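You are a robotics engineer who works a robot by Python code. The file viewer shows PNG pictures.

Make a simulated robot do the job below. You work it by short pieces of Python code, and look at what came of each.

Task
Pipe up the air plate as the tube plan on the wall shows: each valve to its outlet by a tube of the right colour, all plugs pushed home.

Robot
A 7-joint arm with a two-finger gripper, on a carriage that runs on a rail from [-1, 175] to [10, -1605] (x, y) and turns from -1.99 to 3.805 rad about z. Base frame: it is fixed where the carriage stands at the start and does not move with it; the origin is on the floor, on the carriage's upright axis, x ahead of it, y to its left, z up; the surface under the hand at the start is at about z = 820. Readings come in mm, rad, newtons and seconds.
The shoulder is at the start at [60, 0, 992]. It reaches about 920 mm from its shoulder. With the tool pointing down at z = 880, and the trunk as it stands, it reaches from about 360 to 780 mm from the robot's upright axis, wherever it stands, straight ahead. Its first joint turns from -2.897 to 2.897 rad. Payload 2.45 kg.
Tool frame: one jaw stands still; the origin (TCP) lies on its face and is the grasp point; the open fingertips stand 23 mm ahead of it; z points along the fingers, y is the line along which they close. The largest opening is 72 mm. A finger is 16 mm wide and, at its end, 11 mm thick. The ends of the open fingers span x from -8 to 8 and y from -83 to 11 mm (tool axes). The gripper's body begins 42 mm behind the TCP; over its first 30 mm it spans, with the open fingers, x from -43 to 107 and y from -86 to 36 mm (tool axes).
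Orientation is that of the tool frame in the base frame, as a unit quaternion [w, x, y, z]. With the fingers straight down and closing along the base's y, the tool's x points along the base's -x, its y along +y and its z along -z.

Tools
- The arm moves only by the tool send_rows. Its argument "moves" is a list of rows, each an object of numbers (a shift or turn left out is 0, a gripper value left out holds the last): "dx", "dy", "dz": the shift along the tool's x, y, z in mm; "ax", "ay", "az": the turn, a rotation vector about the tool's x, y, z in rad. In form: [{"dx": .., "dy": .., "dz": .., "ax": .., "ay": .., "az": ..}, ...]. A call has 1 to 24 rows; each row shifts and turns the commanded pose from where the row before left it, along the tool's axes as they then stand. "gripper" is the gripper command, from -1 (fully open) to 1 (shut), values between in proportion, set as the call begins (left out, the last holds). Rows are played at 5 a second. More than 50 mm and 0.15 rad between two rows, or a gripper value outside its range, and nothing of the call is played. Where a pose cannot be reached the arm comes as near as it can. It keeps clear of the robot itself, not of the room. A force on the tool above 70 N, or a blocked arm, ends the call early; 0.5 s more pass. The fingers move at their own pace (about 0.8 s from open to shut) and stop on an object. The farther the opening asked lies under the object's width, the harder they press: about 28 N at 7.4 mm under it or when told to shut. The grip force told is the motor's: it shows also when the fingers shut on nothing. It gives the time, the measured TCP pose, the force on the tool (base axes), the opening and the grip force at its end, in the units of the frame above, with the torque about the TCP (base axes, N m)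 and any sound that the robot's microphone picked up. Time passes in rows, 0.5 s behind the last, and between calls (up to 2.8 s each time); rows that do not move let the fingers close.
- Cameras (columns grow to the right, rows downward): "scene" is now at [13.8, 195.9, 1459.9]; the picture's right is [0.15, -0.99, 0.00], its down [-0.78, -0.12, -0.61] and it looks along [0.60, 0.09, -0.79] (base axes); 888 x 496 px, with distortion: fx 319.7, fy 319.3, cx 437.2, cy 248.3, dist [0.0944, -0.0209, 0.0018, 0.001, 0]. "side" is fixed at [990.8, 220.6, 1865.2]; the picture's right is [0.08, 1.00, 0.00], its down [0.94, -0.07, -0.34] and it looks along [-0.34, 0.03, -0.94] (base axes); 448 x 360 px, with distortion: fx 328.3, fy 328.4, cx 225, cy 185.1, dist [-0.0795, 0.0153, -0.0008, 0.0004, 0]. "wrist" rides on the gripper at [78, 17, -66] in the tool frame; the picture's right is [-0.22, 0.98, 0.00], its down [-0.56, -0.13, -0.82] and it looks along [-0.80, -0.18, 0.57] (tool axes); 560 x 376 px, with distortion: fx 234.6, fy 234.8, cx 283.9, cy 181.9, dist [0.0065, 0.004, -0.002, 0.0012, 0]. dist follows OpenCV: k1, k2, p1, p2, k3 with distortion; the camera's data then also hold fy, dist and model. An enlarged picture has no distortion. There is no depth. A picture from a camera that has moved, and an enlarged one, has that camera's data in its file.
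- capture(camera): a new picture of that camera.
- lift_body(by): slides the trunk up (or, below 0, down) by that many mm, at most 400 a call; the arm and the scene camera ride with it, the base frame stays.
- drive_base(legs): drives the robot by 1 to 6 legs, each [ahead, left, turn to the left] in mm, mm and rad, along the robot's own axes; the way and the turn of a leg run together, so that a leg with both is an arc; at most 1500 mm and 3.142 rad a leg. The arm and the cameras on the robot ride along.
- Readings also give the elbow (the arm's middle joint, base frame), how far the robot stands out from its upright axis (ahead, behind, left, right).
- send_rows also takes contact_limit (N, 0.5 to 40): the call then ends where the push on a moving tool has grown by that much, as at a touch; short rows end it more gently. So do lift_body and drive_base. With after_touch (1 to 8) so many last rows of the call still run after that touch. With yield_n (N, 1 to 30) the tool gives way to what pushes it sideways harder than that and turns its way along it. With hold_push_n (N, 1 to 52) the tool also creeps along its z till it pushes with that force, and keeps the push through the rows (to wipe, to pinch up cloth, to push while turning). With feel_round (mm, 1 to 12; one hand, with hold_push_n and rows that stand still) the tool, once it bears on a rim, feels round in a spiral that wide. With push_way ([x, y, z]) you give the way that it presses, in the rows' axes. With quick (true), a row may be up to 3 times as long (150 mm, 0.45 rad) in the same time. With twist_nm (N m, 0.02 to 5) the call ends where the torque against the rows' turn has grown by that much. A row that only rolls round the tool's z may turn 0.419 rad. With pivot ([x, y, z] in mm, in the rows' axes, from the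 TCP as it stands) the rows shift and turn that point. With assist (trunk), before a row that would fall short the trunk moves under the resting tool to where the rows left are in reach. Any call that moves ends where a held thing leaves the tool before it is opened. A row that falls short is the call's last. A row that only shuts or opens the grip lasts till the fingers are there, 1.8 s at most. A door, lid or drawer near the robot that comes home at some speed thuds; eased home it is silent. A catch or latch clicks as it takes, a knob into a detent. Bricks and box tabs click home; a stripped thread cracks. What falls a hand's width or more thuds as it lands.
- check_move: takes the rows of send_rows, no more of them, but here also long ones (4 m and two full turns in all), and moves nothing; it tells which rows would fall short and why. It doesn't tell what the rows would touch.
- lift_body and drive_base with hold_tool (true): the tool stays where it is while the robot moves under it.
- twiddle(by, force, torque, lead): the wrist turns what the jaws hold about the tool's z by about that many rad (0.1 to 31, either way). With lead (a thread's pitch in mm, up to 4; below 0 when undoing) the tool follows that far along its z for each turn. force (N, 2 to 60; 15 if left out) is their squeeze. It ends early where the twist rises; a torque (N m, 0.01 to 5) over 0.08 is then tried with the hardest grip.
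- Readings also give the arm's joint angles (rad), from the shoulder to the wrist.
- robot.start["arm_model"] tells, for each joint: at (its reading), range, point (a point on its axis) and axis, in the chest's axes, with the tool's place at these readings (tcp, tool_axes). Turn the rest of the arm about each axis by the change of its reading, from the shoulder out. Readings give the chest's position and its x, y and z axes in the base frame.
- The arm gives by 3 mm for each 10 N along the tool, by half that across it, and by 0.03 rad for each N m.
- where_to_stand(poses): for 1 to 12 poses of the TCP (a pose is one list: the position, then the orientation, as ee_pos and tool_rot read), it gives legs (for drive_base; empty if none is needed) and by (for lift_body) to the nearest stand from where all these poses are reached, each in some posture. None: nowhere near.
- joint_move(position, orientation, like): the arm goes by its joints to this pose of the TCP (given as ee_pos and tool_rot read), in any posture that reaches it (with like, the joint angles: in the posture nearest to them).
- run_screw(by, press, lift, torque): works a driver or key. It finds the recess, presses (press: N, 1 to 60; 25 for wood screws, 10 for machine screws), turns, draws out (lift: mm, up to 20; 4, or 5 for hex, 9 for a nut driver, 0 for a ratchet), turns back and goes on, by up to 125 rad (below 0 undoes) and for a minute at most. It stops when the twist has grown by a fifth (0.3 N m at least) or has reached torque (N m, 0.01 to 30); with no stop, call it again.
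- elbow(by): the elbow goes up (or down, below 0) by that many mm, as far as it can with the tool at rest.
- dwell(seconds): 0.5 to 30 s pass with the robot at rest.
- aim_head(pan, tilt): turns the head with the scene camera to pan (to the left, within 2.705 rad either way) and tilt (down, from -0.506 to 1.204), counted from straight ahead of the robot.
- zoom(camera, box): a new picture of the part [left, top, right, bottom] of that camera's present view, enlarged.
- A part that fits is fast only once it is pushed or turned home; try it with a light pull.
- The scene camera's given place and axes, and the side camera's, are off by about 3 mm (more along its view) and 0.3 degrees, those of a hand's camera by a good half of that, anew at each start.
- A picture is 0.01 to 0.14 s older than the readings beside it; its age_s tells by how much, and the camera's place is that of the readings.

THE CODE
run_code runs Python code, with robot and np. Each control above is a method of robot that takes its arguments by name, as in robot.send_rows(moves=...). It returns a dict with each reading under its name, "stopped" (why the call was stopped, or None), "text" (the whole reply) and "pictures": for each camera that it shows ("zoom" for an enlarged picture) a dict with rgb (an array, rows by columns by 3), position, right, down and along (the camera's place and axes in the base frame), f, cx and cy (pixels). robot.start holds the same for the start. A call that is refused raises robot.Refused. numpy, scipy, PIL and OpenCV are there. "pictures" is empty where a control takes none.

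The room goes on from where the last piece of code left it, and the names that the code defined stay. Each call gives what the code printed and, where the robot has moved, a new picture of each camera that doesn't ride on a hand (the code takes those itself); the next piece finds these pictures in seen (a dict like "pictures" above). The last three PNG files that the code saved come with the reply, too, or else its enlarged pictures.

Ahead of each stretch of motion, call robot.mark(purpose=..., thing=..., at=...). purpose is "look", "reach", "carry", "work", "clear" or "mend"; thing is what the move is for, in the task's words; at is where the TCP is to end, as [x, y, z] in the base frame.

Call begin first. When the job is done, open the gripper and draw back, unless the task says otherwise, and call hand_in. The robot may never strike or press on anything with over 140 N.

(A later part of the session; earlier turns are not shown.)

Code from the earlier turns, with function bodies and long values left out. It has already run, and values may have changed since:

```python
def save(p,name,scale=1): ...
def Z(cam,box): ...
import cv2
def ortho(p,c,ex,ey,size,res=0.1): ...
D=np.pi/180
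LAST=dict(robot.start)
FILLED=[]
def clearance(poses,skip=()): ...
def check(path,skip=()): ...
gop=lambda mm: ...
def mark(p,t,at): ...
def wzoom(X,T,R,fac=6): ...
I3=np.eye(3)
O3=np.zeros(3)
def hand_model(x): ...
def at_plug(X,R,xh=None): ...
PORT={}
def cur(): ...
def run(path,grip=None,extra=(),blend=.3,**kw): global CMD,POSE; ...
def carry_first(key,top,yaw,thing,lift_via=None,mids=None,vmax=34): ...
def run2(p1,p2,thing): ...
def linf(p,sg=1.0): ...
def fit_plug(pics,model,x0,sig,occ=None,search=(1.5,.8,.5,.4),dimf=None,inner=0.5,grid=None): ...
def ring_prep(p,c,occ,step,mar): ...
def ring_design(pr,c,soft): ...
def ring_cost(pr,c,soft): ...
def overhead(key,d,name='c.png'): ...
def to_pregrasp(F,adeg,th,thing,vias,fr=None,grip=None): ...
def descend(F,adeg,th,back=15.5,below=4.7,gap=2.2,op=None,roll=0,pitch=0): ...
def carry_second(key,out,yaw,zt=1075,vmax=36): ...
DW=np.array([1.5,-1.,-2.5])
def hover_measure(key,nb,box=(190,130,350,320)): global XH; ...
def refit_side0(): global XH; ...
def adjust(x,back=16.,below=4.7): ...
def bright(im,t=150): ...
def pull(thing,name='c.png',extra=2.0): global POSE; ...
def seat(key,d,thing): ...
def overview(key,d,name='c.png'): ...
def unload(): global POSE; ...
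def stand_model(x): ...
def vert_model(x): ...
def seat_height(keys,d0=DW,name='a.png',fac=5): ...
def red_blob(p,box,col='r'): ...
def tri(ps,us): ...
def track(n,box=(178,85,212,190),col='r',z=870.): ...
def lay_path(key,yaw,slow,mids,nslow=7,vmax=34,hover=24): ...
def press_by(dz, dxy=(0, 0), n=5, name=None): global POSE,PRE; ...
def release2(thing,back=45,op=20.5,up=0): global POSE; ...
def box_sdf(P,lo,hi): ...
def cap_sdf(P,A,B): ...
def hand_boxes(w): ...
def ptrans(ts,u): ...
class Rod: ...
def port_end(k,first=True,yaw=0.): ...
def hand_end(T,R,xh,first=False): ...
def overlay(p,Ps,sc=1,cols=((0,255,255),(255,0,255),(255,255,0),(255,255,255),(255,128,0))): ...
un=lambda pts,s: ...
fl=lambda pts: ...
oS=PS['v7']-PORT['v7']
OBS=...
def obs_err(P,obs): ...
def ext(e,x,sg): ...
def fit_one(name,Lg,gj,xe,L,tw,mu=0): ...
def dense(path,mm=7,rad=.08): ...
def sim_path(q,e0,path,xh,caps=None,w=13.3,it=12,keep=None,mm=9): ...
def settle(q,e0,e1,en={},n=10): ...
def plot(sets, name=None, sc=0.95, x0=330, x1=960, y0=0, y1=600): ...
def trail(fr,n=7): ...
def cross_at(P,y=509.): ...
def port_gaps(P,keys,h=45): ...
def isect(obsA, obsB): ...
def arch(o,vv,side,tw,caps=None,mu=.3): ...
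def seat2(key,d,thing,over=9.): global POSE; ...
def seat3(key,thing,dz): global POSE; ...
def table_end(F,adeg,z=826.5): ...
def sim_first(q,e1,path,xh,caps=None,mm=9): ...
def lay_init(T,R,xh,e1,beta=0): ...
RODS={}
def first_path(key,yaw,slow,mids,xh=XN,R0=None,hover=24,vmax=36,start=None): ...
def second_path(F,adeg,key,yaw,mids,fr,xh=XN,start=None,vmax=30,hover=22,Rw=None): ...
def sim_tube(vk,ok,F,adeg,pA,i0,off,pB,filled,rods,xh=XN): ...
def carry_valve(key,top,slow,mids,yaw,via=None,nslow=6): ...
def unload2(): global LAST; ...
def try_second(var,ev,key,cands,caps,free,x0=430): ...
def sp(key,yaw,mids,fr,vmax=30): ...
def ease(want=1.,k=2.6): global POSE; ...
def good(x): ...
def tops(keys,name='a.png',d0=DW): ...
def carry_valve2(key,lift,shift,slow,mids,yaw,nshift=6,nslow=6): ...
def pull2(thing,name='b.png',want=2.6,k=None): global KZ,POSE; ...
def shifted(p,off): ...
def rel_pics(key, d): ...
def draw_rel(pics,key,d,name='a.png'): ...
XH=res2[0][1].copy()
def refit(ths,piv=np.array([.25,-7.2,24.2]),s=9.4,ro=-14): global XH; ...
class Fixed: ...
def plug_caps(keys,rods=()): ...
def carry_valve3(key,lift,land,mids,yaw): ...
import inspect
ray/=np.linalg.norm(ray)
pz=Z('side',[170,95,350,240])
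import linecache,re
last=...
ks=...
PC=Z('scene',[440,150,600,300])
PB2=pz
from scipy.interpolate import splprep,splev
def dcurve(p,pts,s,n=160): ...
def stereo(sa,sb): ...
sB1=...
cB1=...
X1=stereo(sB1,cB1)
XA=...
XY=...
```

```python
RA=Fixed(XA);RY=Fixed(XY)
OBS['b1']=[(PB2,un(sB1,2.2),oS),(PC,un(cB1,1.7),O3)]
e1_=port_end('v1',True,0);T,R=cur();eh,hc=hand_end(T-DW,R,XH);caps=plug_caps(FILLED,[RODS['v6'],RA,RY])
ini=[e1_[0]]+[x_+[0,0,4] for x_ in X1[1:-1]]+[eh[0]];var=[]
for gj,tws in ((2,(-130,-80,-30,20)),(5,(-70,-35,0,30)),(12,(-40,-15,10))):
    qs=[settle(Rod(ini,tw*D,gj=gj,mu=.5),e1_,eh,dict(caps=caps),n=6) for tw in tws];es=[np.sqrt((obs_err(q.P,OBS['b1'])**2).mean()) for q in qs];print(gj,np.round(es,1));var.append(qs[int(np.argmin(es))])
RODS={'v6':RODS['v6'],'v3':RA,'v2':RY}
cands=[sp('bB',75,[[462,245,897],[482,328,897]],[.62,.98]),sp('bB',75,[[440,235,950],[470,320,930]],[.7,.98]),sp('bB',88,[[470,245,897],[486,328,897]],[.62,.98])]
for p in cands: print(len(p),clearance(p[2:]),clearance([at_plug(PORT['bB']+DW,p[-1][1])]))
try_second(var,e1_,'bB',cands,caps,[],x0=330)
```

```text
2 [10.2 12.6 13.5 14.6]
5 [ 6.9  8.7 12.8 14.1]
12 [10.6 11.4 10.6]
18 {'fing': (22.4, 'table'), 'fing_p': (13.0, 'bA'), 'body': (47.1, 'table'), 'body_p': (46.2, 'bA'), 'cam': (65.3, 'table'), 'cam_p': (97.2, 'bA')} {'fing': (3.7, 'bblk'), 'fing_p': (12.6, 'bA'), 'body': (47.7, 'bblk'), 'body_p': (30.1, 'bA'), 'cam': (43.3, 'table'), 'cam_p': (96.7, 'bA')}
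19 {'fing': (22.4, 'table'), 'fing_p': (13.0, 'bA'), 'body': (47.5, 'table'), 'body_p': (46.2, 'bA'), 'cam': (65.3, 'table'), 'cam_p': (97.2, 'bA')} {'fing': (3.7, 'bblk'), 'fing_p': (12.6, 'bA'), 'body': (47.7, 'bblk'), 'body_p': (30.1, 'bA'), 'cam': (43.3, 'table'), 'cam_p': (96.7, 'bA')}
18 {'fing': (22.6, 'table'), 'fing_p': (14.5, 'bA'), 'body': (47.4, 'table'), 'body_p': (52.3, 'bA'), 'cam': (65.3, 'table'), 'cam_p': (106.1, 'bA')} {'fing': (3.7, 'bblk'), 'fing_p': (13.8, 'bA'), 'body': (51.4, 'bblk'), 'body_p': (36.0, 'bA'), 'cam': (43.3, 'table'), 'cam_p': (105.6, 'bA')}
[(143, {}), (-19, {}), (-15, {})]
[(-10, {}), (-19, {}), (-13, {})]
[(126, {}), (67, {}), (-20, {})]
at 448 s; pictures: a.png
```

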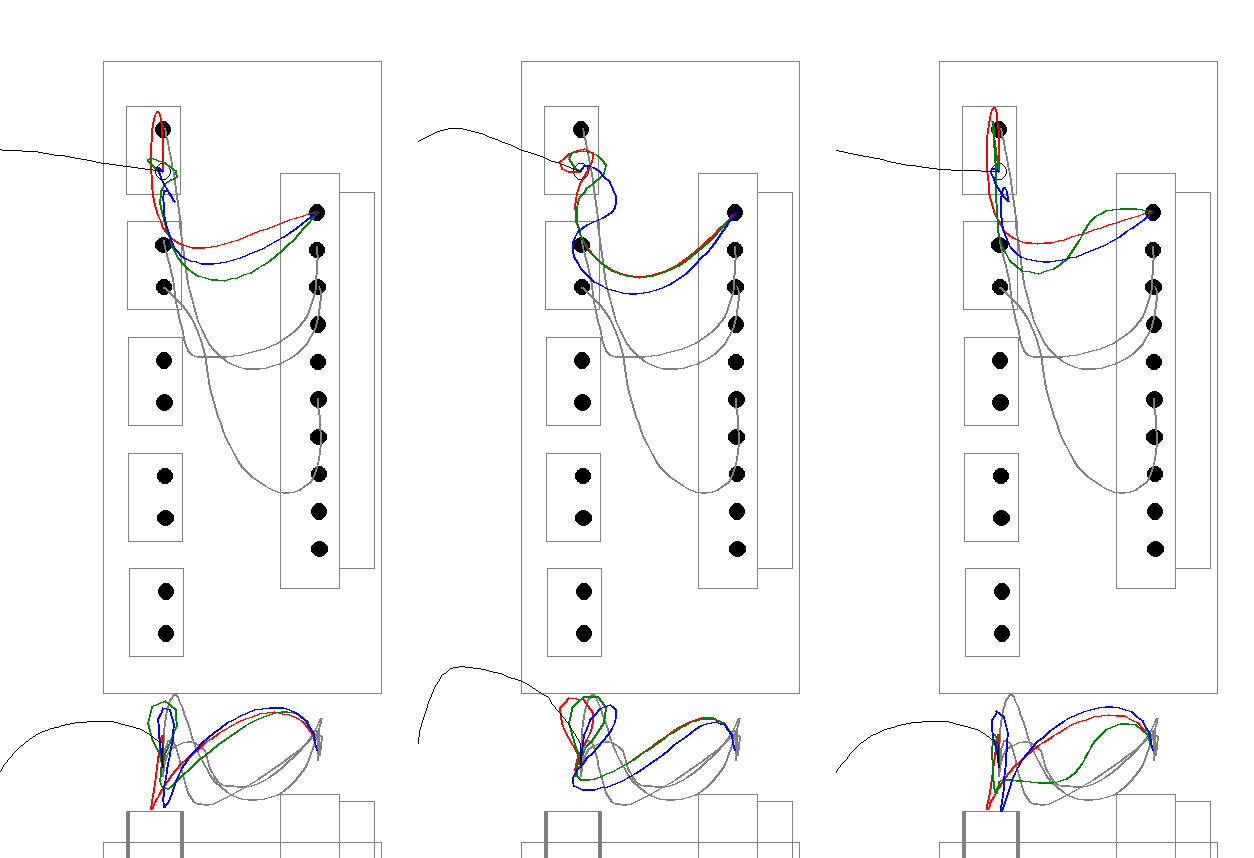

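```python
cands=[sp('bB',75,[[445,240,950],[472,335,985],[484,354,925]],[.6,.95,1.]),
       sp('bB',75,[[440,245,965],[468,372,1010],[483,356,935]],[.6,.95,1.]),
       sp('bB',75,[[415,240,945],[440,335,975],[480,352,925]],[.6,.95,1.])]
for p in cands: print(len(p),clearance(p[2:]))
try_second(var,e1_,'bB',cands,caps,[],x0=330)
```

```text
20 {'fing': (22.0, 'table'), 'fing_p': (13.0, 'bA'), 'body': (47.1, 'table'), 'body_p': (46.2, 'bA'), 'cam': (65.3, 'table'), 'cam_p': (97.2, 'bA')}
21 {'fing': (21.8, 'table'), 'fing_p': (13.0, 'bA'), 'body': (46.9, 'table'), 'body_p': (46.2, 'bA'), 'cam': (65.3, 'table'), 'cam_p': (97.2, 'bA')}
20 {'fing': (22.2, 'table'), 'fing_p': (13.0, 'bA'), 'body': (47.2, 'table'), 'body_p': (46.2, 'bA'), 'cam': (65.3, 'table'), 'cam_p': (97.2, 'bA')}
[(-21, {}), (-19, {}), (-2, {})]
[(-21, {}), (-7, {}), (-1, {})]
[(-21, {}), (-7, {}), (-2, {})]
at 448 s; pictures: a.png
```

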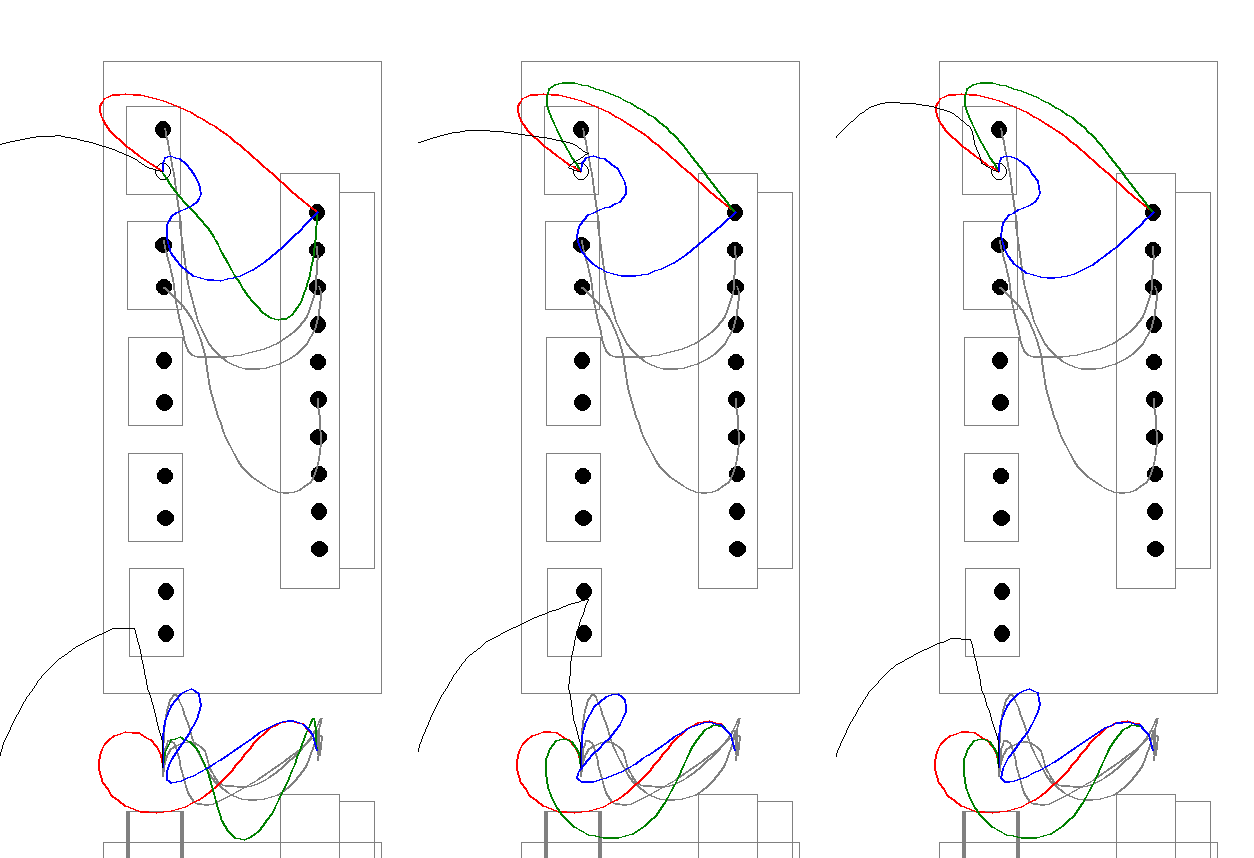

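```python
cands=[sp('bB',75,[[442,238,945],[474,325,935]],[.7,.98]),
       sp('bB',75,[[455,240,940],[480,330,945]],[.65,.98]),
       sp('bB',68,[[455,240,935],[480,328,930]],[.65,.98])]
ims=[]
for p in cands:
    sets=[(r_.P,'gray',2) for r_ in RODS.values()];info=[]
    for q,c in zip(var,('red','green','blue')):
        q2=q.copy();f2=sim_path(q2,e1_,p+[at_plug(PORT['bB']+DW,p[-1][1])],XH,caps)
        mom=[];
        for P,T_,R_,tw in f2:
            t1=P[-1]-P[-3];t0=P[-3]-P[-5];mom.append(np.cross(t0/np.linalg.norm(t0),t1/np.linalg.norm(t1))@R_[:,1])
        info.append((round(q2.tw/D),port_gaps(q2.P[:-8],['bB'],45),np.round([min(mom),max(mom)],2).tolist()));sets.append((q2.P,c,2))
    print(len(p),info,flush=True);ims.append(plot(sets+[(np.array([f[0][-1] for f in f2]),'black',1)],sc=1.1,x0=330,x1=780,y0=220))
save(np.hstack(ims),'a.png')
```

```text
19 [(-2, {}, [-0.61, 0.14]), (-20, {}, [-0.62, 0.16]), (1, {}, [-0.54, -0.05])]
19 [(-27, {}, [-0.56, 0.17]), (-25, {}, [-0.59, 0.16]), (-7, {}, [-0.49, -0.06])]
19 [(16, {}, [-0.51, 0.14]), (-31, {}, [-0.52, 0.12]), (-5, {}, [-0.5, -0.06])]
at 448 s; pictures: a.png
```

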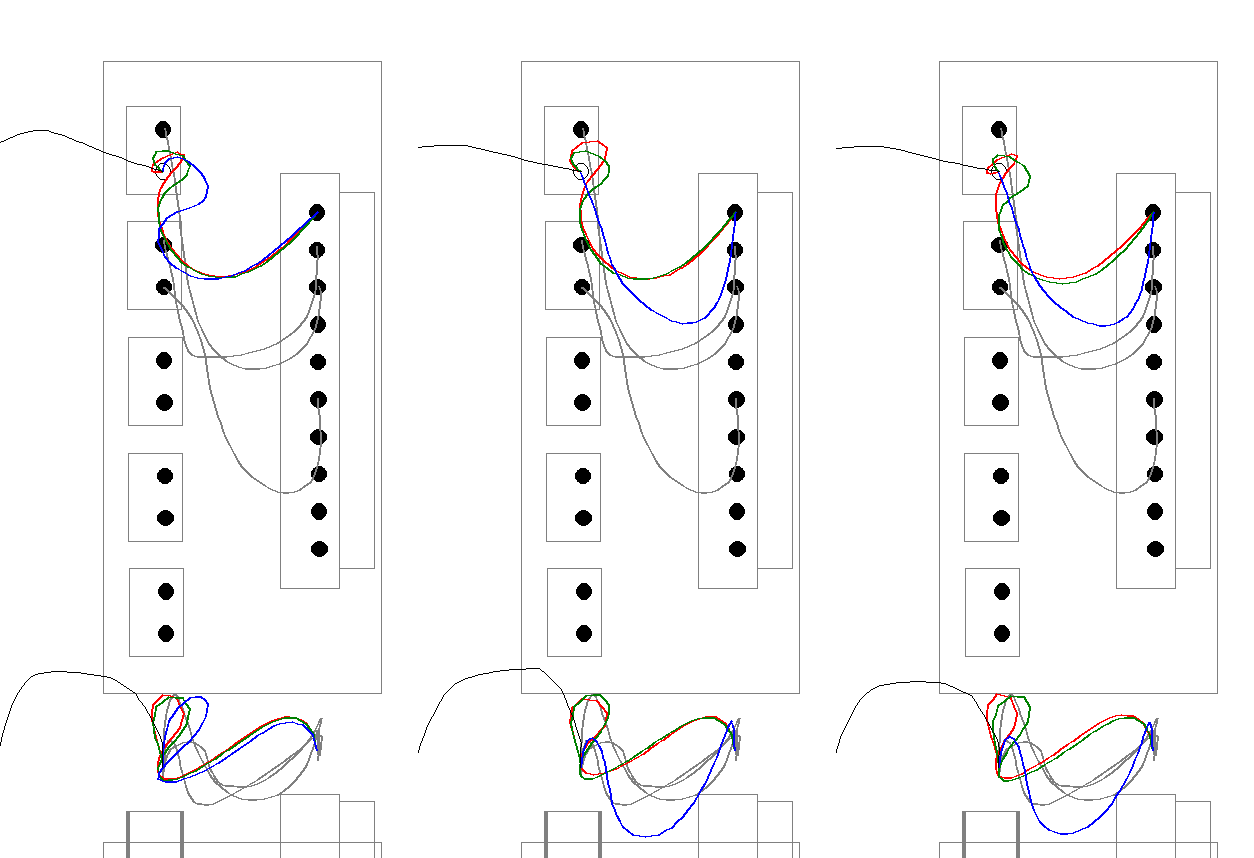

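```python
path=sp('bB',72,[[455,240,938],[480,330,940]],[.65,.98]);path.append(path[-1]);check(path)
mark('carry','loose plug of the blue tube to CLAMP B',path[-1][0]);r=run(path);print(r['elbow'])
d,u,v,sc,h,l=hover_measure('bB',[],box=(200,100,350,230))
```

```text
rows 19 clear {'fing': (0.6, 'table'), 'fing_p': (13.0, 'bA'), 'body': (18.8, 'table'), 'body_p': (36.5, 'yA'), 'cam': (65.3, 'table'), 'cam_p': (95.2, 'bA')} | every row is in reach
clock 451.5 | pos [476.4, 353.3, 904.5] | force [-0.5, -0.3, 0.0] | torque [-0.02, -0.01, -0.03] | width 13.4 | force 28.1 | joint angles [0.887, 0.843, 1.115, 2.257, -0.932, 0.115, -0.283]
   err [ 0.6 -1.5 -1.1] [-0.09 -0.    0.13]
[327.0, 13.0, 1246.8]
  now back 17.38 below 5.80 y -7.19 th 42.51 side -0.46 roll 0.6 (0.028, 74)
  d [ 1.24  2.36 -2.89] (0.814, [0.86]) F-port [ 0.37 -3.81 22.03] axis [-0.001 -0.006 -1.   ]
  overhead: along -2.53 lateral -1.80 (shift 1.00 -0.30) score 35
at 452 s; pictures: scene, side, a.png, c.png, b.png
```

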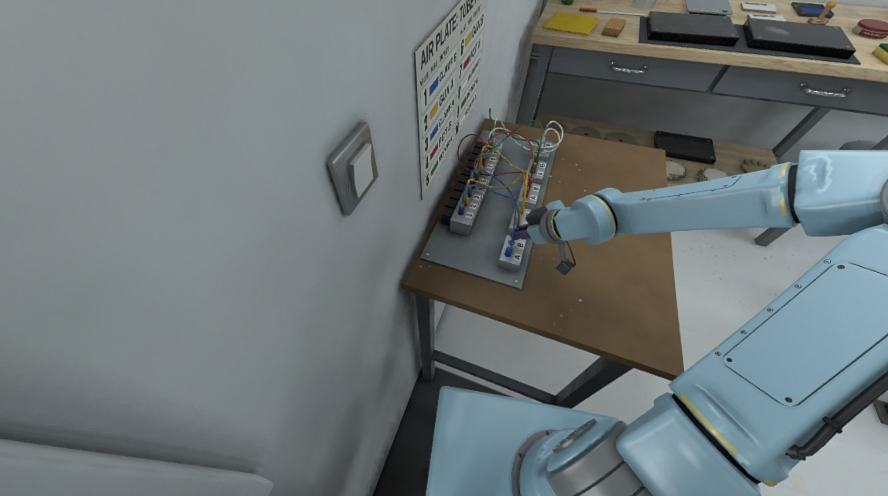

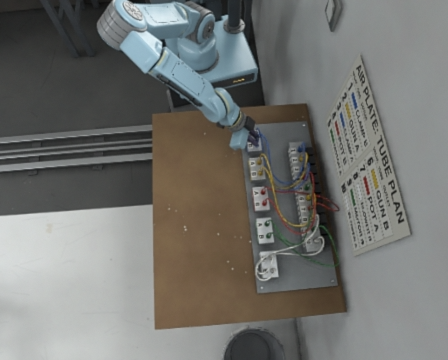

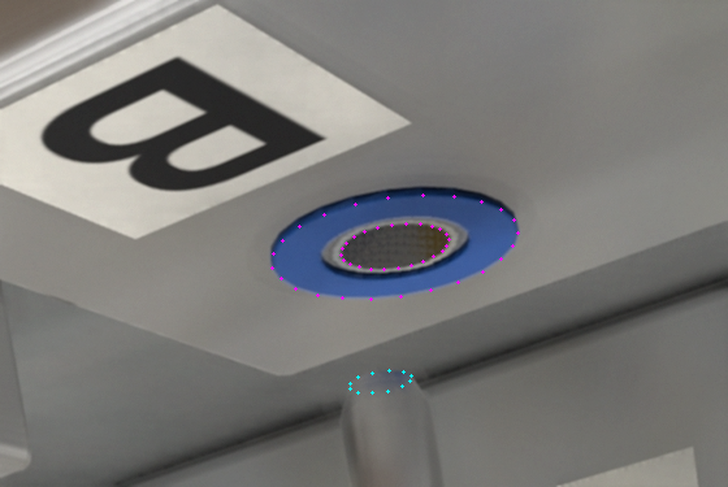

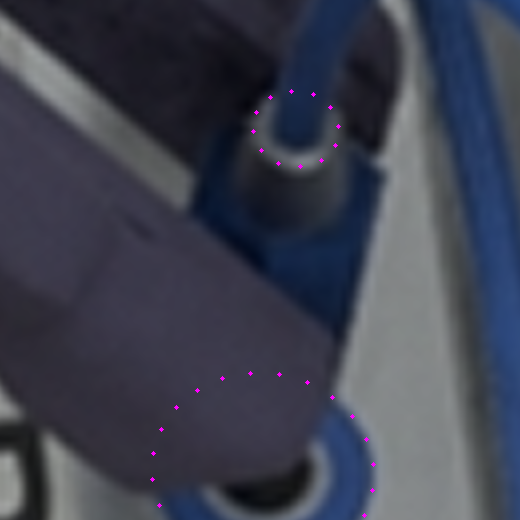

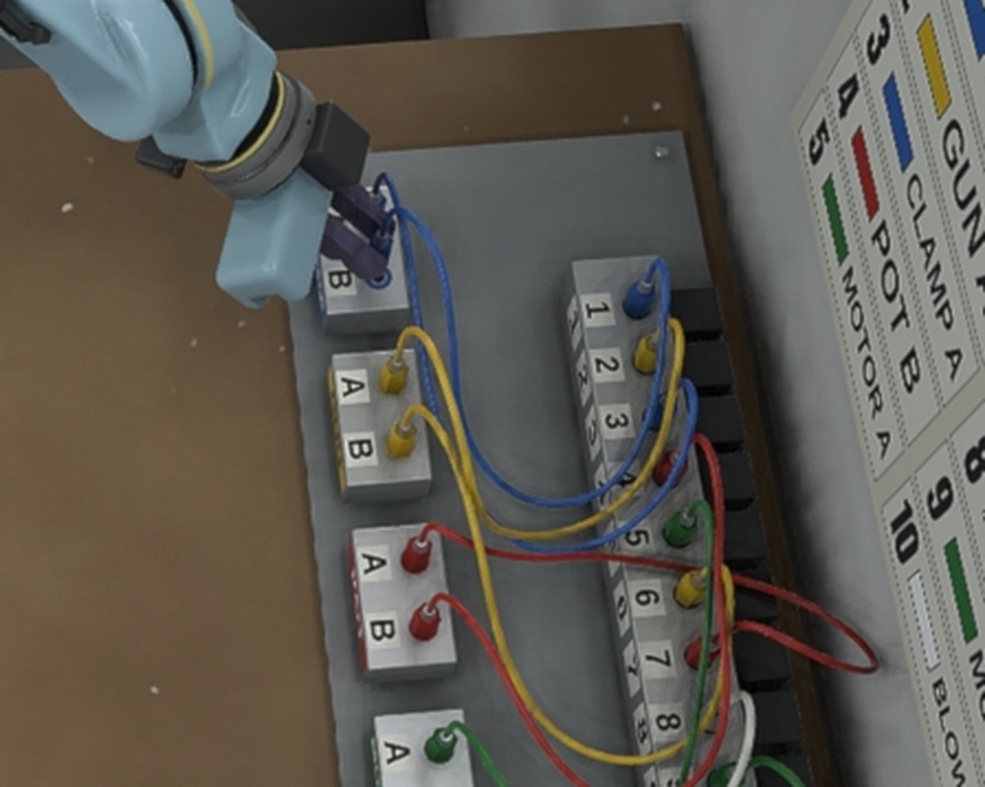

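```python
d2=d-h*u*.8+[0,0,.3];print(d2)
ok=seat2('bB',d2,'blue plug into CLAMP B',over=6.5);print(ok)
save(wzoom(hand_model(XH)[0],O3,I3,4),'b.png',1.3)
```

```text
[ 1.00217074  1.59406965 -2.58667374]
clock 452.7 | pos [476.2, 356.0, 892.2] | force [3.4, -0.8, 1.9] | torque [-0.02, -0.1, -0.04] | width 13.4 | force 28.4 | joint angles [0.831, 0.826, 1.035, 2.265, -0.923, 0.037, -0.255]
   err [ 0.9 -1.4  0.6] [ 0.03 -0.29  0.07]
clock 454.1 | pos [476.3, 356.0, 884.4] | force [0.4, -2.3, 17.8] | torque [0.18, -0.18, -0.06] | width 13.4 | force 28.1 | joint angles [0.803, 0.829, 0.984, 2.269, -0.918, -0.017, -0.251]
    None ['heard: snap']
   preload 6.7
clock 455.4 | pos [476.7, 356.4, 884.7] | force [0.5, -2.6, -2.5] | torque [-0.12, -0.01, -0.03] | width 13.4 | force 28.0 | joint angles [0.806, 0.831, 0.998, 2.265, -0.92, 0.014, -0.253]
    None ['mean force: [1.28, -2.73, -2.93]']
   k 2.90 up 7.0
HOLDS
True
at 455 s; pictures: scene, side, b.png
```

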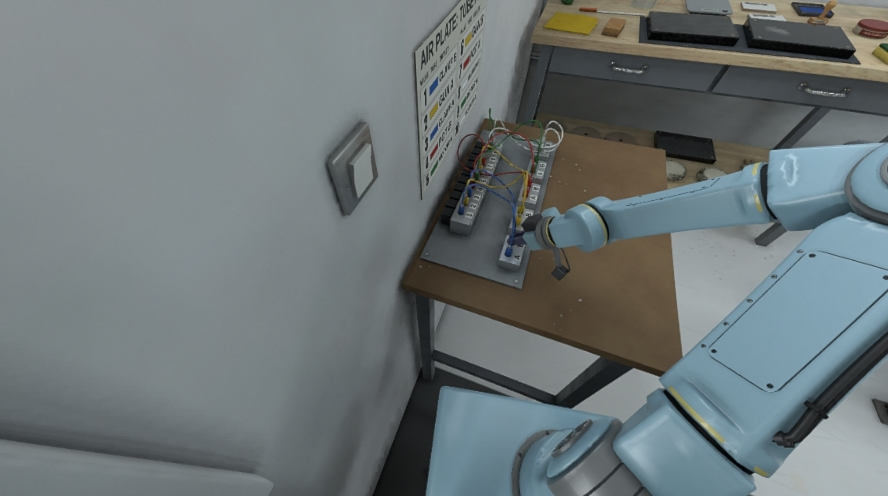

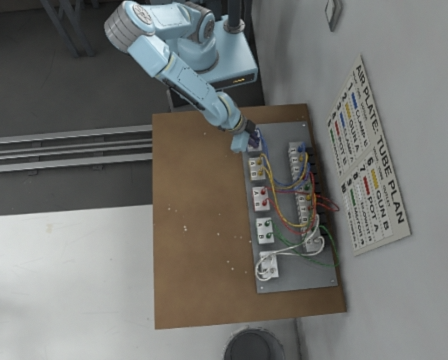

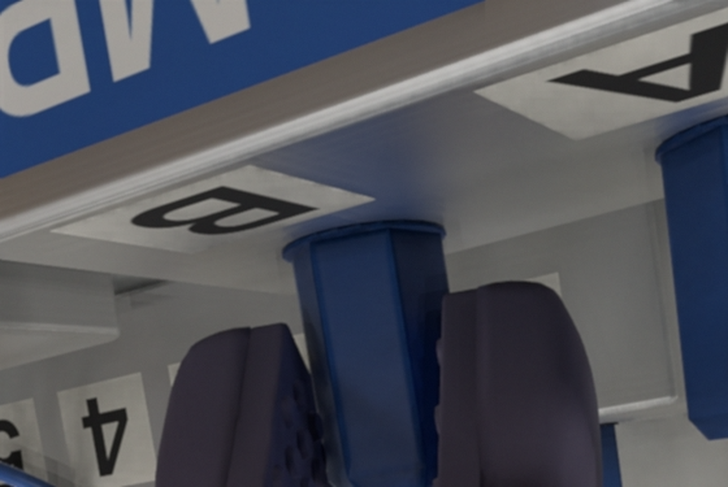

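```python
T,R=cur();y=R[:,1];z=R[:,2];f=min(LAST['wrist_force'][2],0);dn=np.array([0,0,(f-.5)/KZ])
path=[(T-dn,R),(T+y*.4,R),(T+y*1.1,R),(T+y*2.0-z*3,R)]+[(T+y*2.3-z*b,R) for b in (16,42,72,100,120,128)]
print(clearance(path[4:]));mark('clear','blue plug in CLAMP B',path[-1][0]);r=run(path,grip=gop(20.5));print(r['elbow'])
tops(['bA','bB','yA','yB'],'a.png',d0=d2)
save(bright(robot.capture(camera='wrist')['pictures']['wrist']['rgb'],140),'b.png',2.4)
save(Z('side',[225,110,355,290]),'c.png',2.6)
```

```text
{'fing': (16.8, 'bblk'), 'fing_p': (2.9, 'bB'), 'body': (61.6, 'bblk'), 'body_p': (44.0, 'bA'), 'cam': (56.1, 'table'), 'cam_p': (103.7, 'bA')}
clock 457.7 | pos [447.1, 277.2, 979.1] | force [0.2, 0.7, -0.1] | torque [0.0, -0.02, -0.03] | width 20.4 | force 0.2 | joint angles [1.312, 0.915, 1.534, 2.306, -0.881, 0.49, -0.546]
   err [-1.4  1.7 -0.8] [-0.09  0.38 -0.04]
[238.1, -86.2, 1236.0]
at 458 s; pictures: scene, side, a.png, b.png, c.png
```

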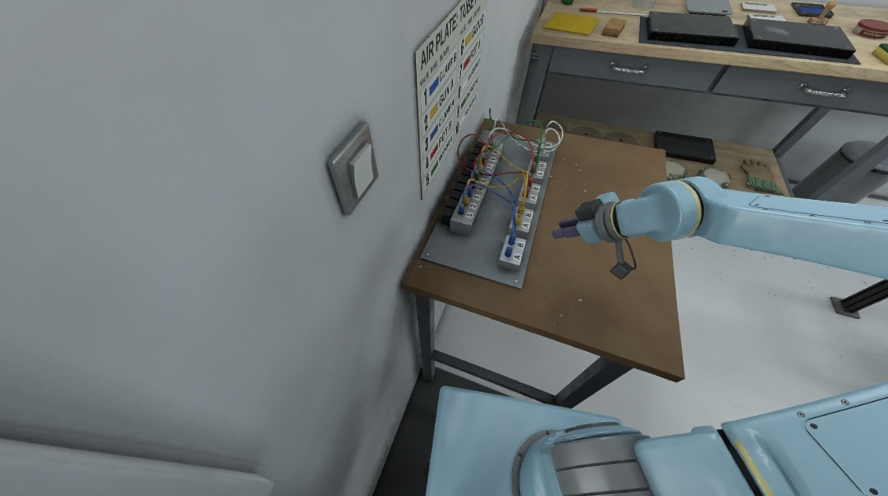

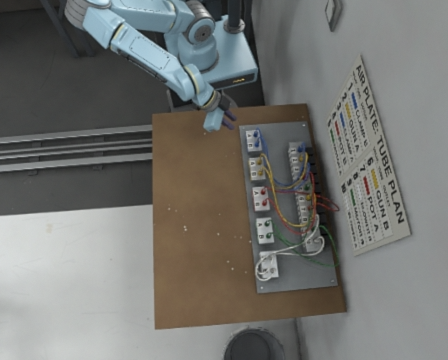

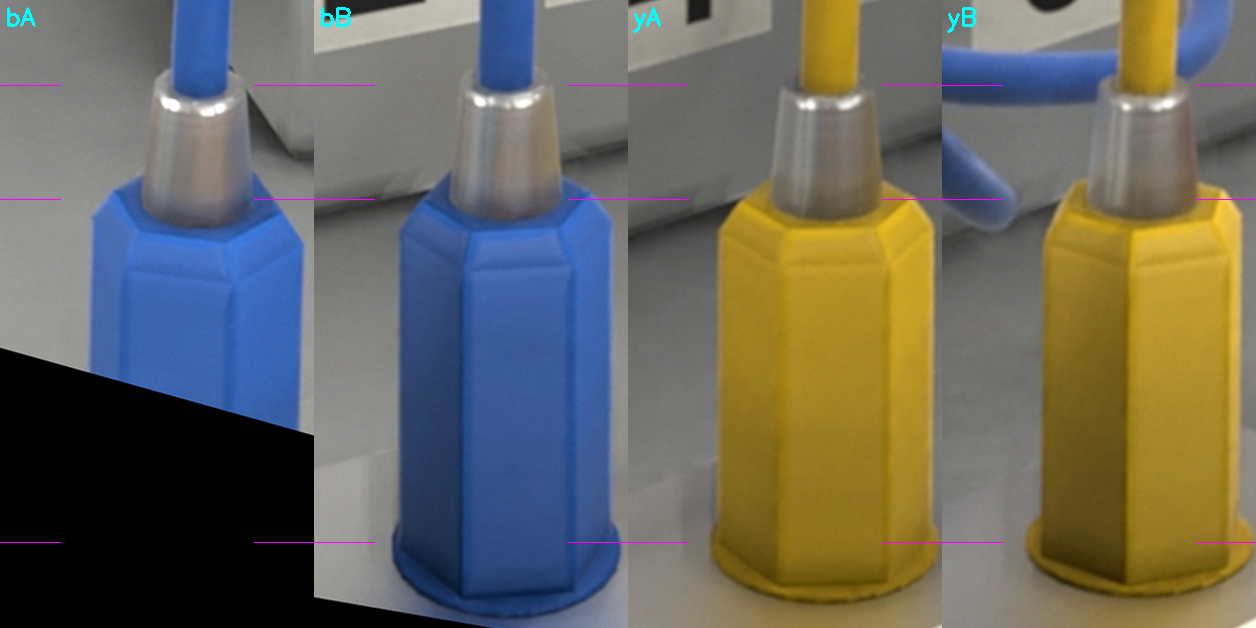

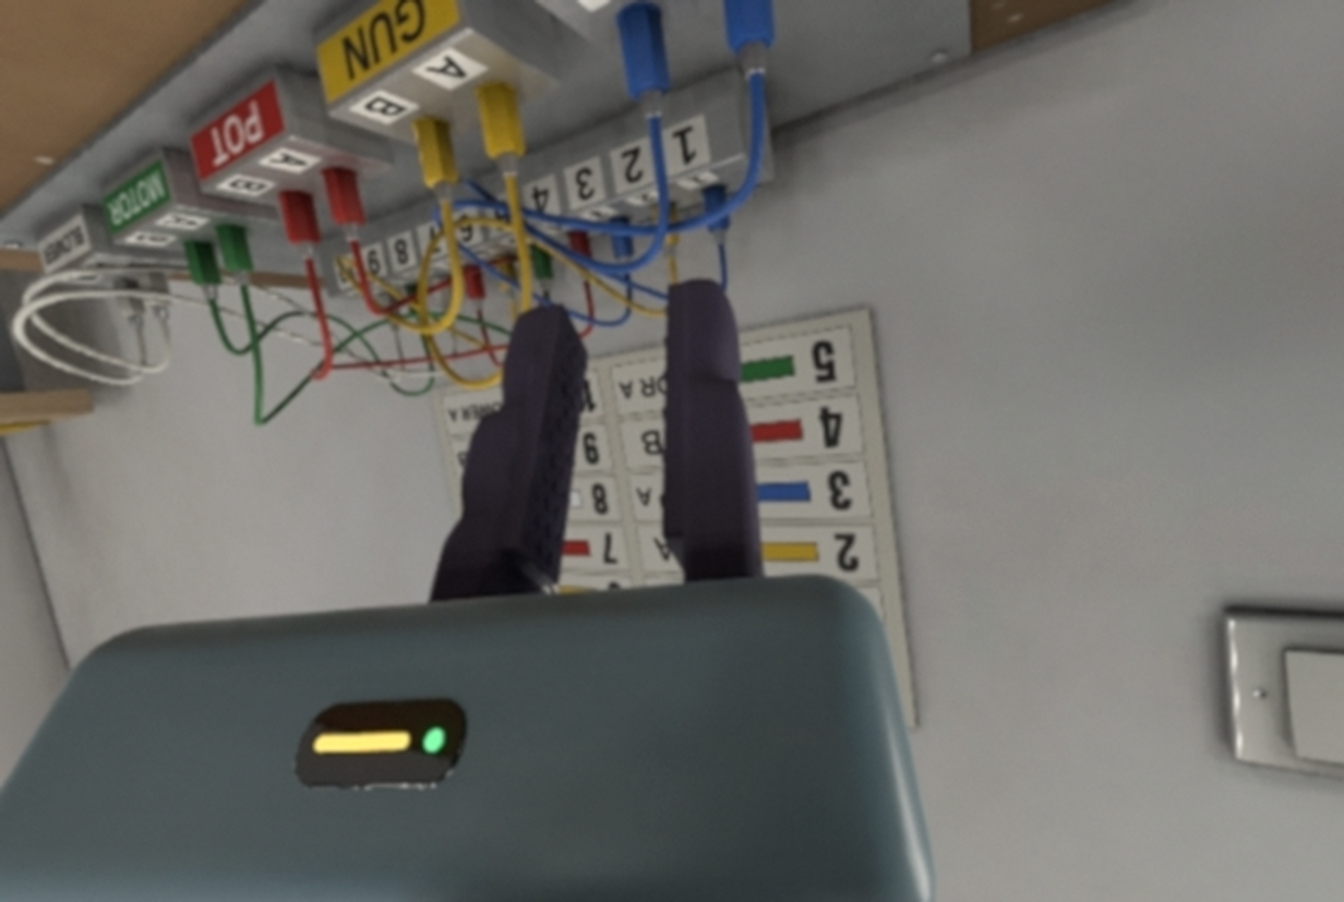

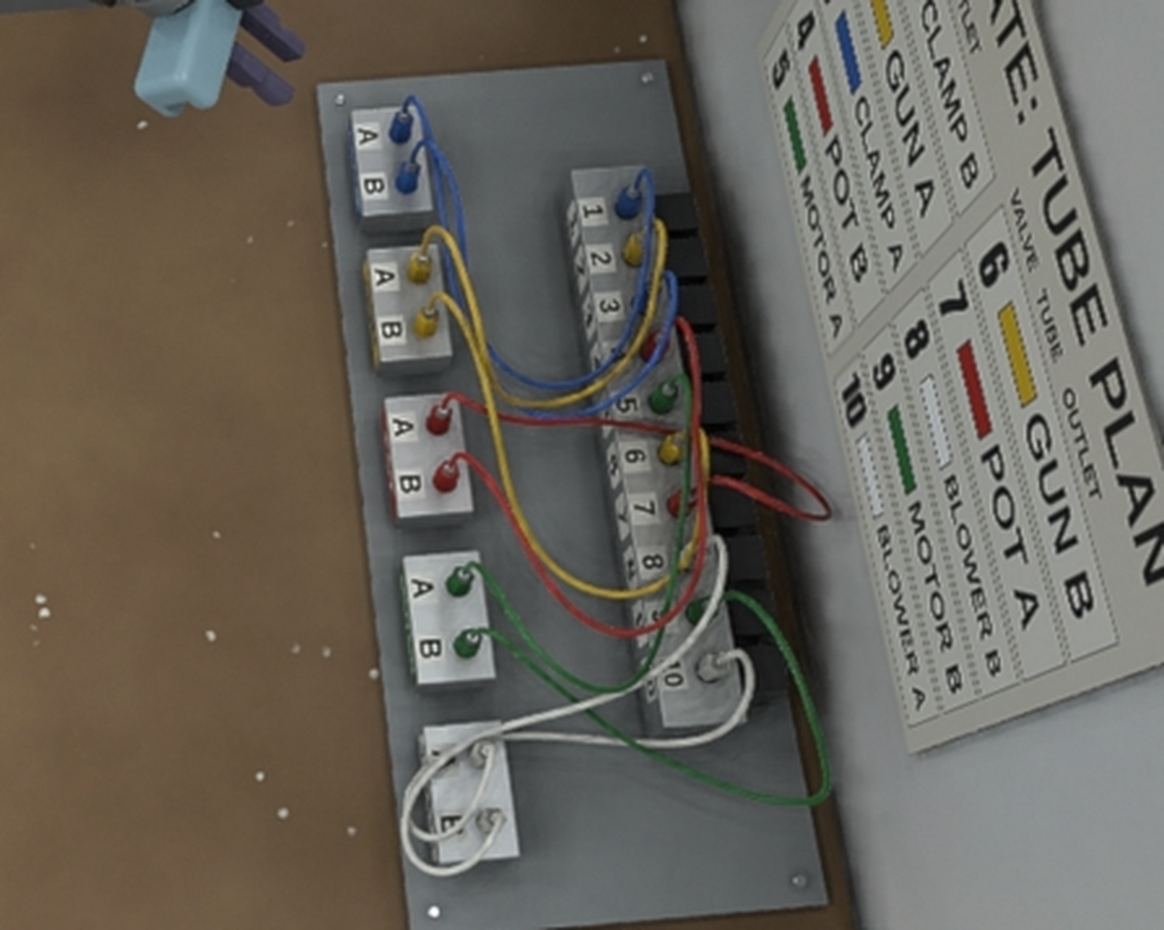

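```python
def tops2(keys,d0):
    T,R=cur();ims=[]
    for k in keys:
        c=PORT[k]+d0;pz_=wzoom(c+[0,0,16],T,R,6);v_=(pz_['position']-c)*[1,1,0];v_/=np.linalg.norm(v_);e=np.cross([0,0,1],v_)
        im=bright(ortho(pz_,c+[0,0,16],e,[0,0,-1.],(26,46),.1),140).copy()
        for hh in (0,24,32):
            y_=int((23-(hh-16))/.1);cv2.line(im,(0,y_),(40,y_),(255,0,255),1);cv2.line(im,(220,y_),(260,y_),(255,0,255),1)
        cv2.putText(im,k,(5,25),cv2.FONT_HERSHEY_SIMPLEX,.8,(0,255,255),2);ims.append(im)
    return np.hstack(ims)
save(tops2(['rA','rB','gA','gB','wA','wB'],d2),'a.png')
save(np.vstack([tops2(['v%d'%i for i in range(1,6)],d2),tops2(['v%d'%i for i in range(6,11)],d2)]),'b.png')
pp=Z('side',[320,50,420,260]);save(np.ascontiguousarray(np.rot90(pp['rgb'])),'c.png',2.6)
```

```text
at 458 s; pictures: a.png, b.png, c.png
```

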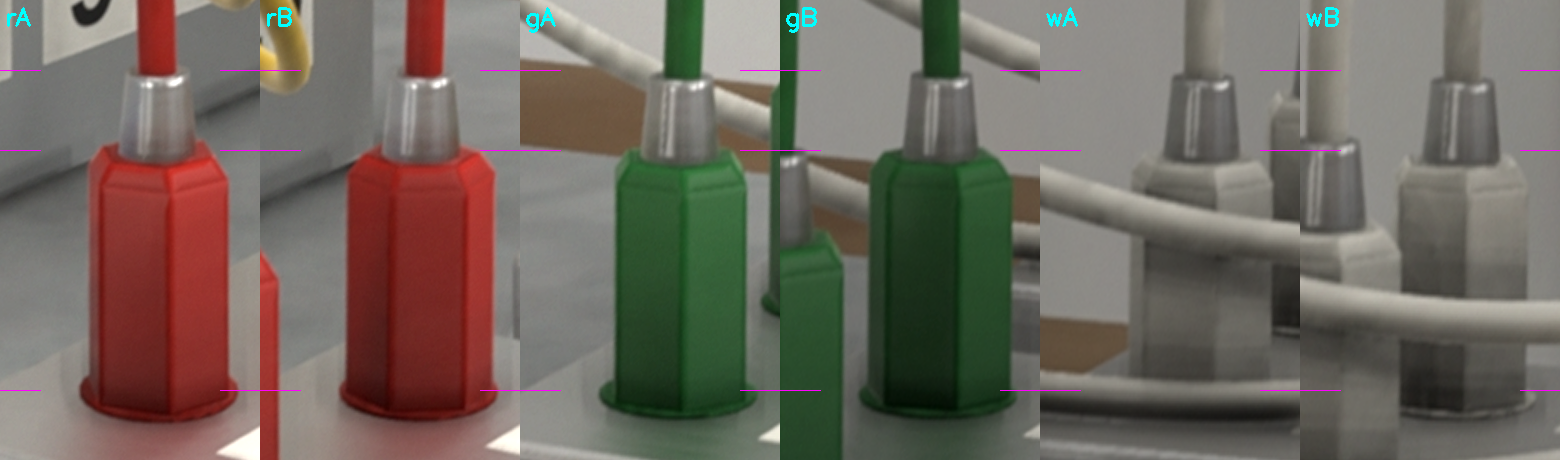

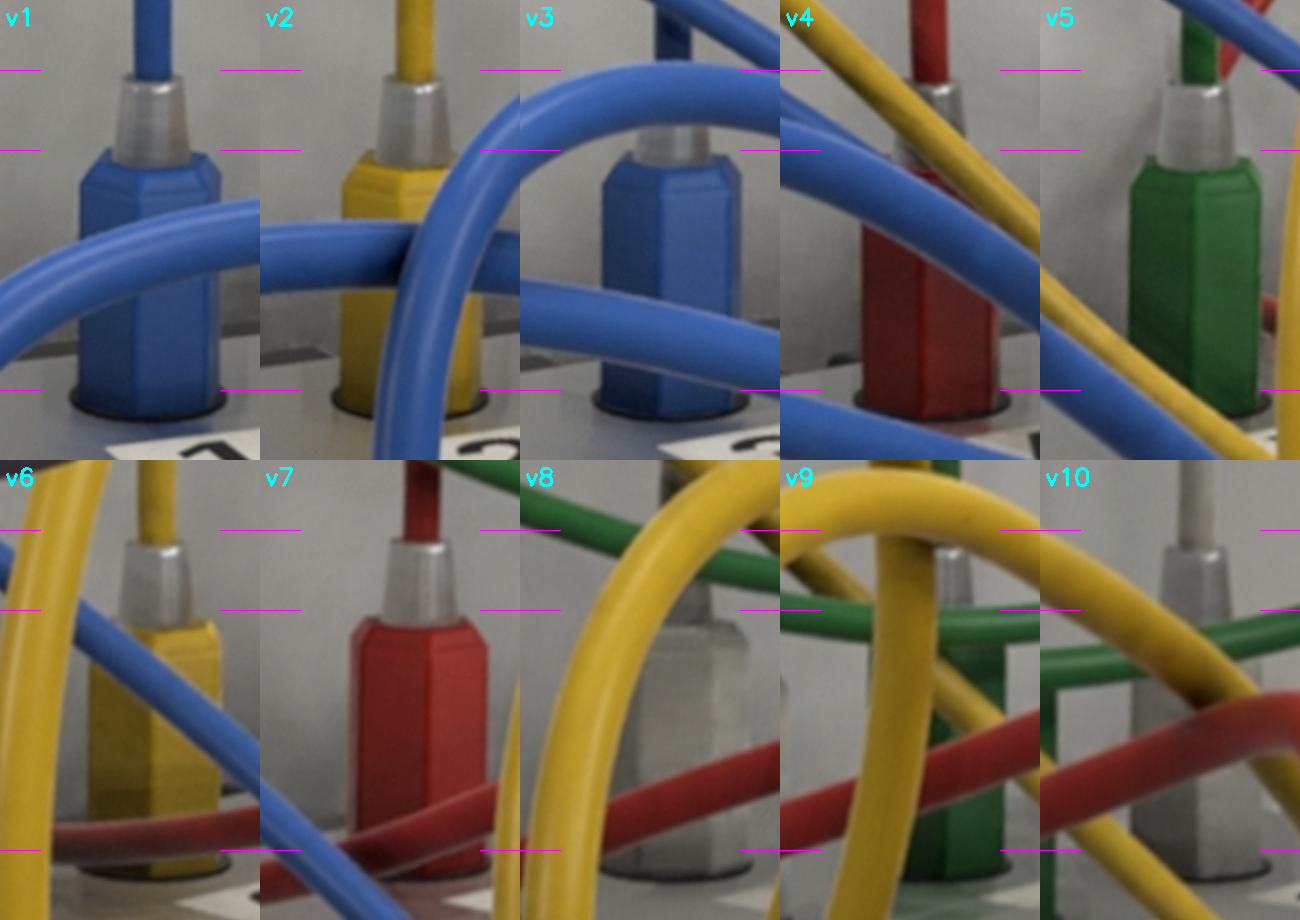

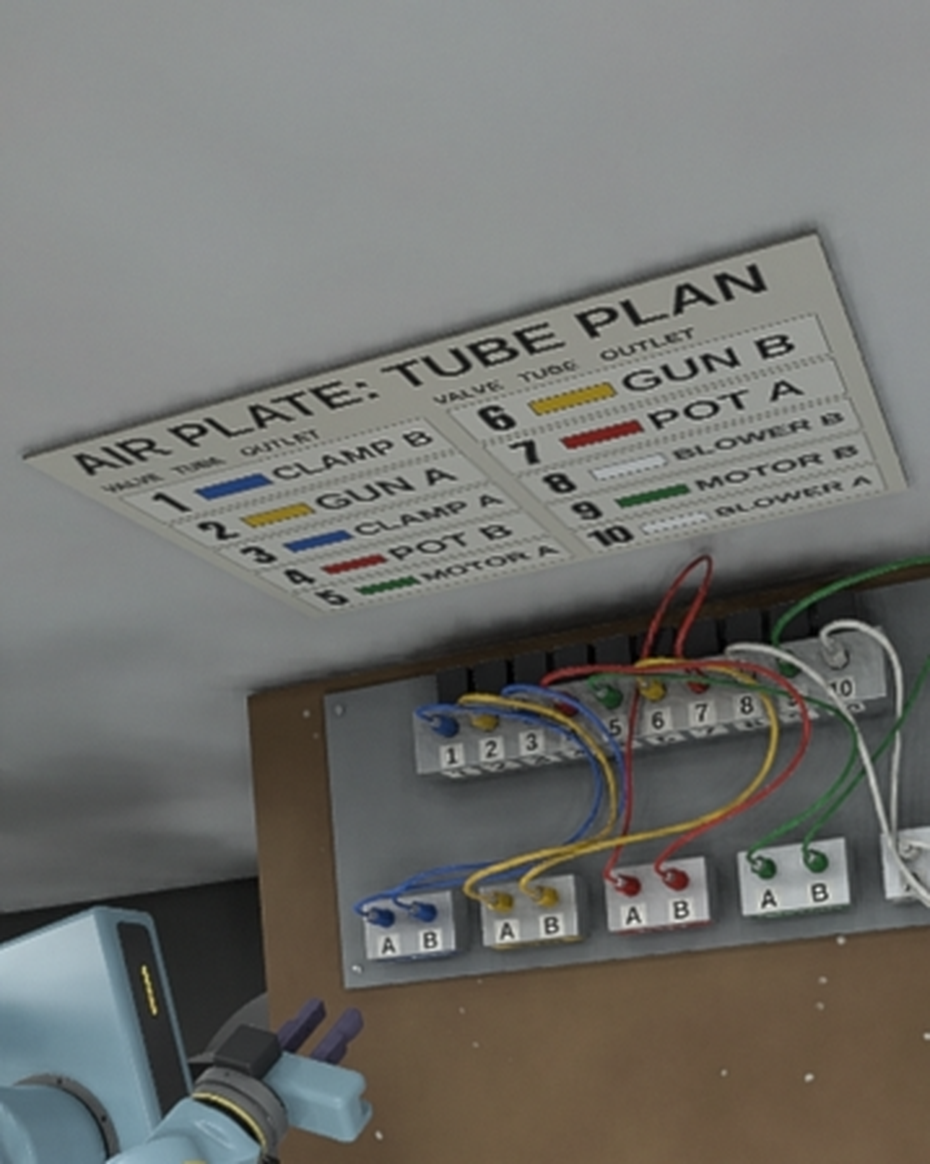

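```python
T,R=cur();z=R[:,2]
path=[(T,R)]+[(T-z*b,R) for b in (8,22,36,45,48)]
check(path);mark('clear','air plate',path[-1][0]);r=run(path,grip=-1)
save(Z('side',[225,110,355,290]),'c.png',2.6)
```

```text
rows 5 clear {'fing': (110.3, 'bblk'), 'fing_p': (92.1, 'bA'), 'body': (168.9, 'bblk'), 'body_p': (155.6, 'bA'), 'cam': (139.7, 'table'), 'cam_p': (193.1, 'bA')} | every row is in reach
clock 459.1 | pos [437.8, 245.7, 1014.8] | force [-0.4, 0.9, -0.7] | torque [0.04, 0.01, 0.02] | width 71.7 | force 0.0 | joint angles [1.45, 0.948, 1.682, 2.279, -0.836, 0.665, -0.672]
   err [-0.8  0.2 -0.6] [-0.02 -0.15 -0.06]
at 459 s; pictures: scene, side, c.png
```

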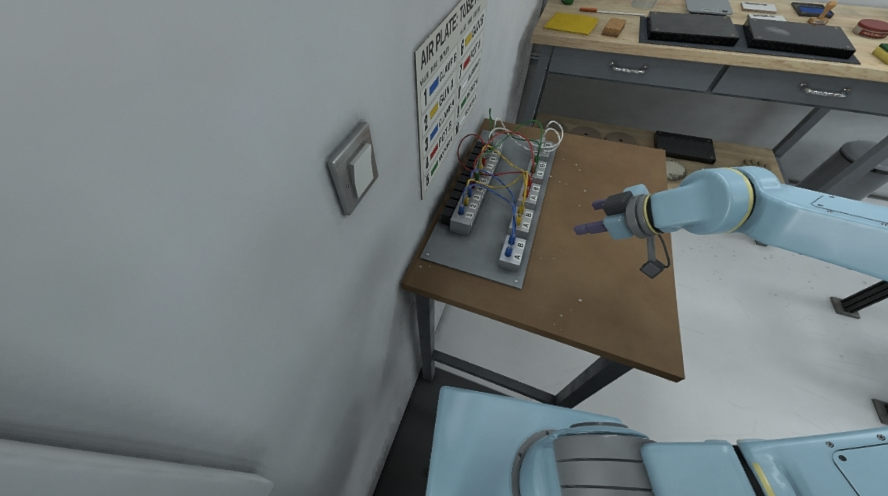

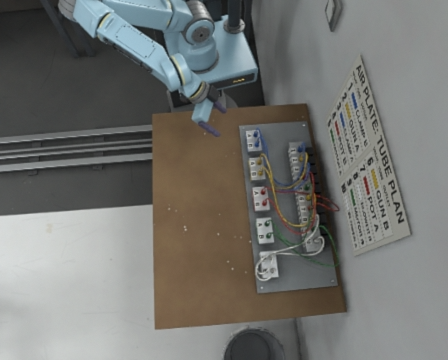

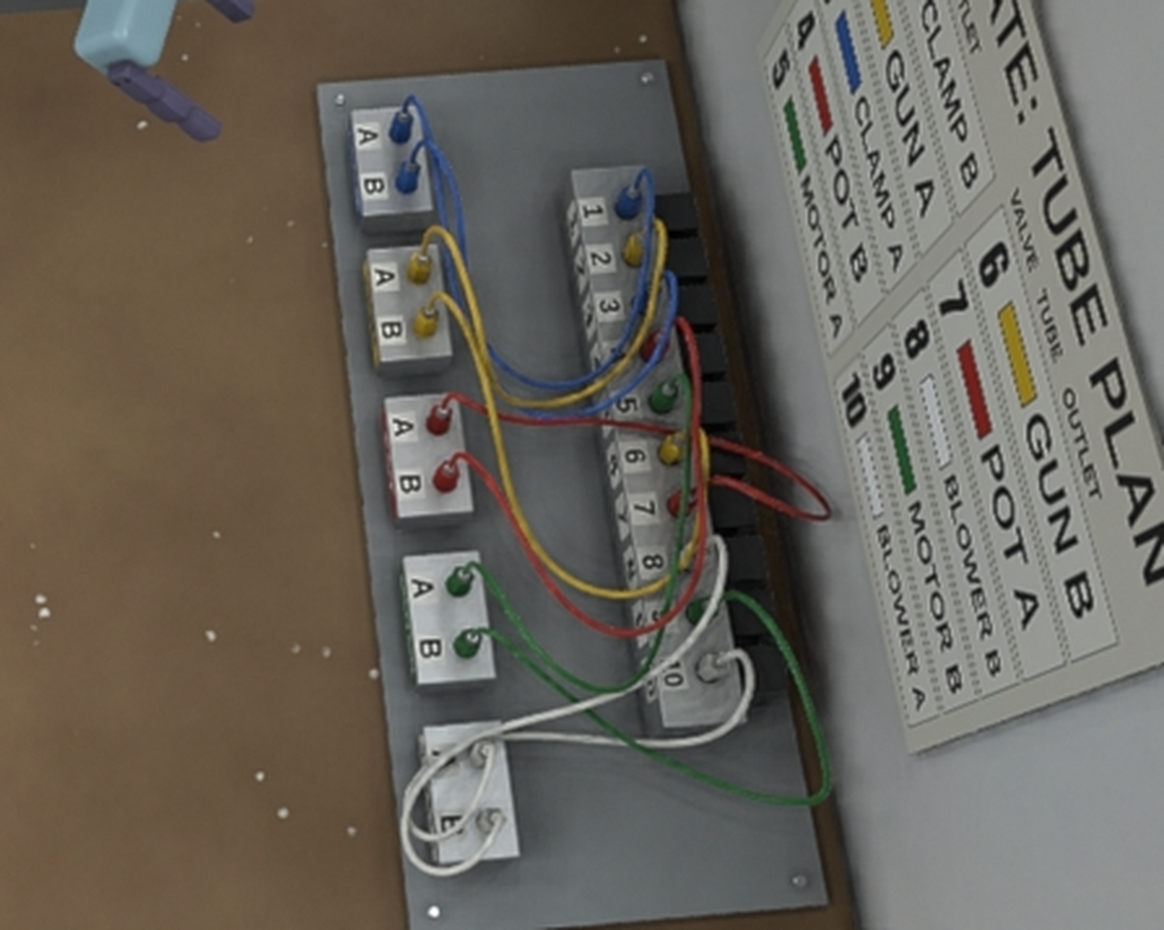

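Request:
hand_in()

```text
Handed in.
```

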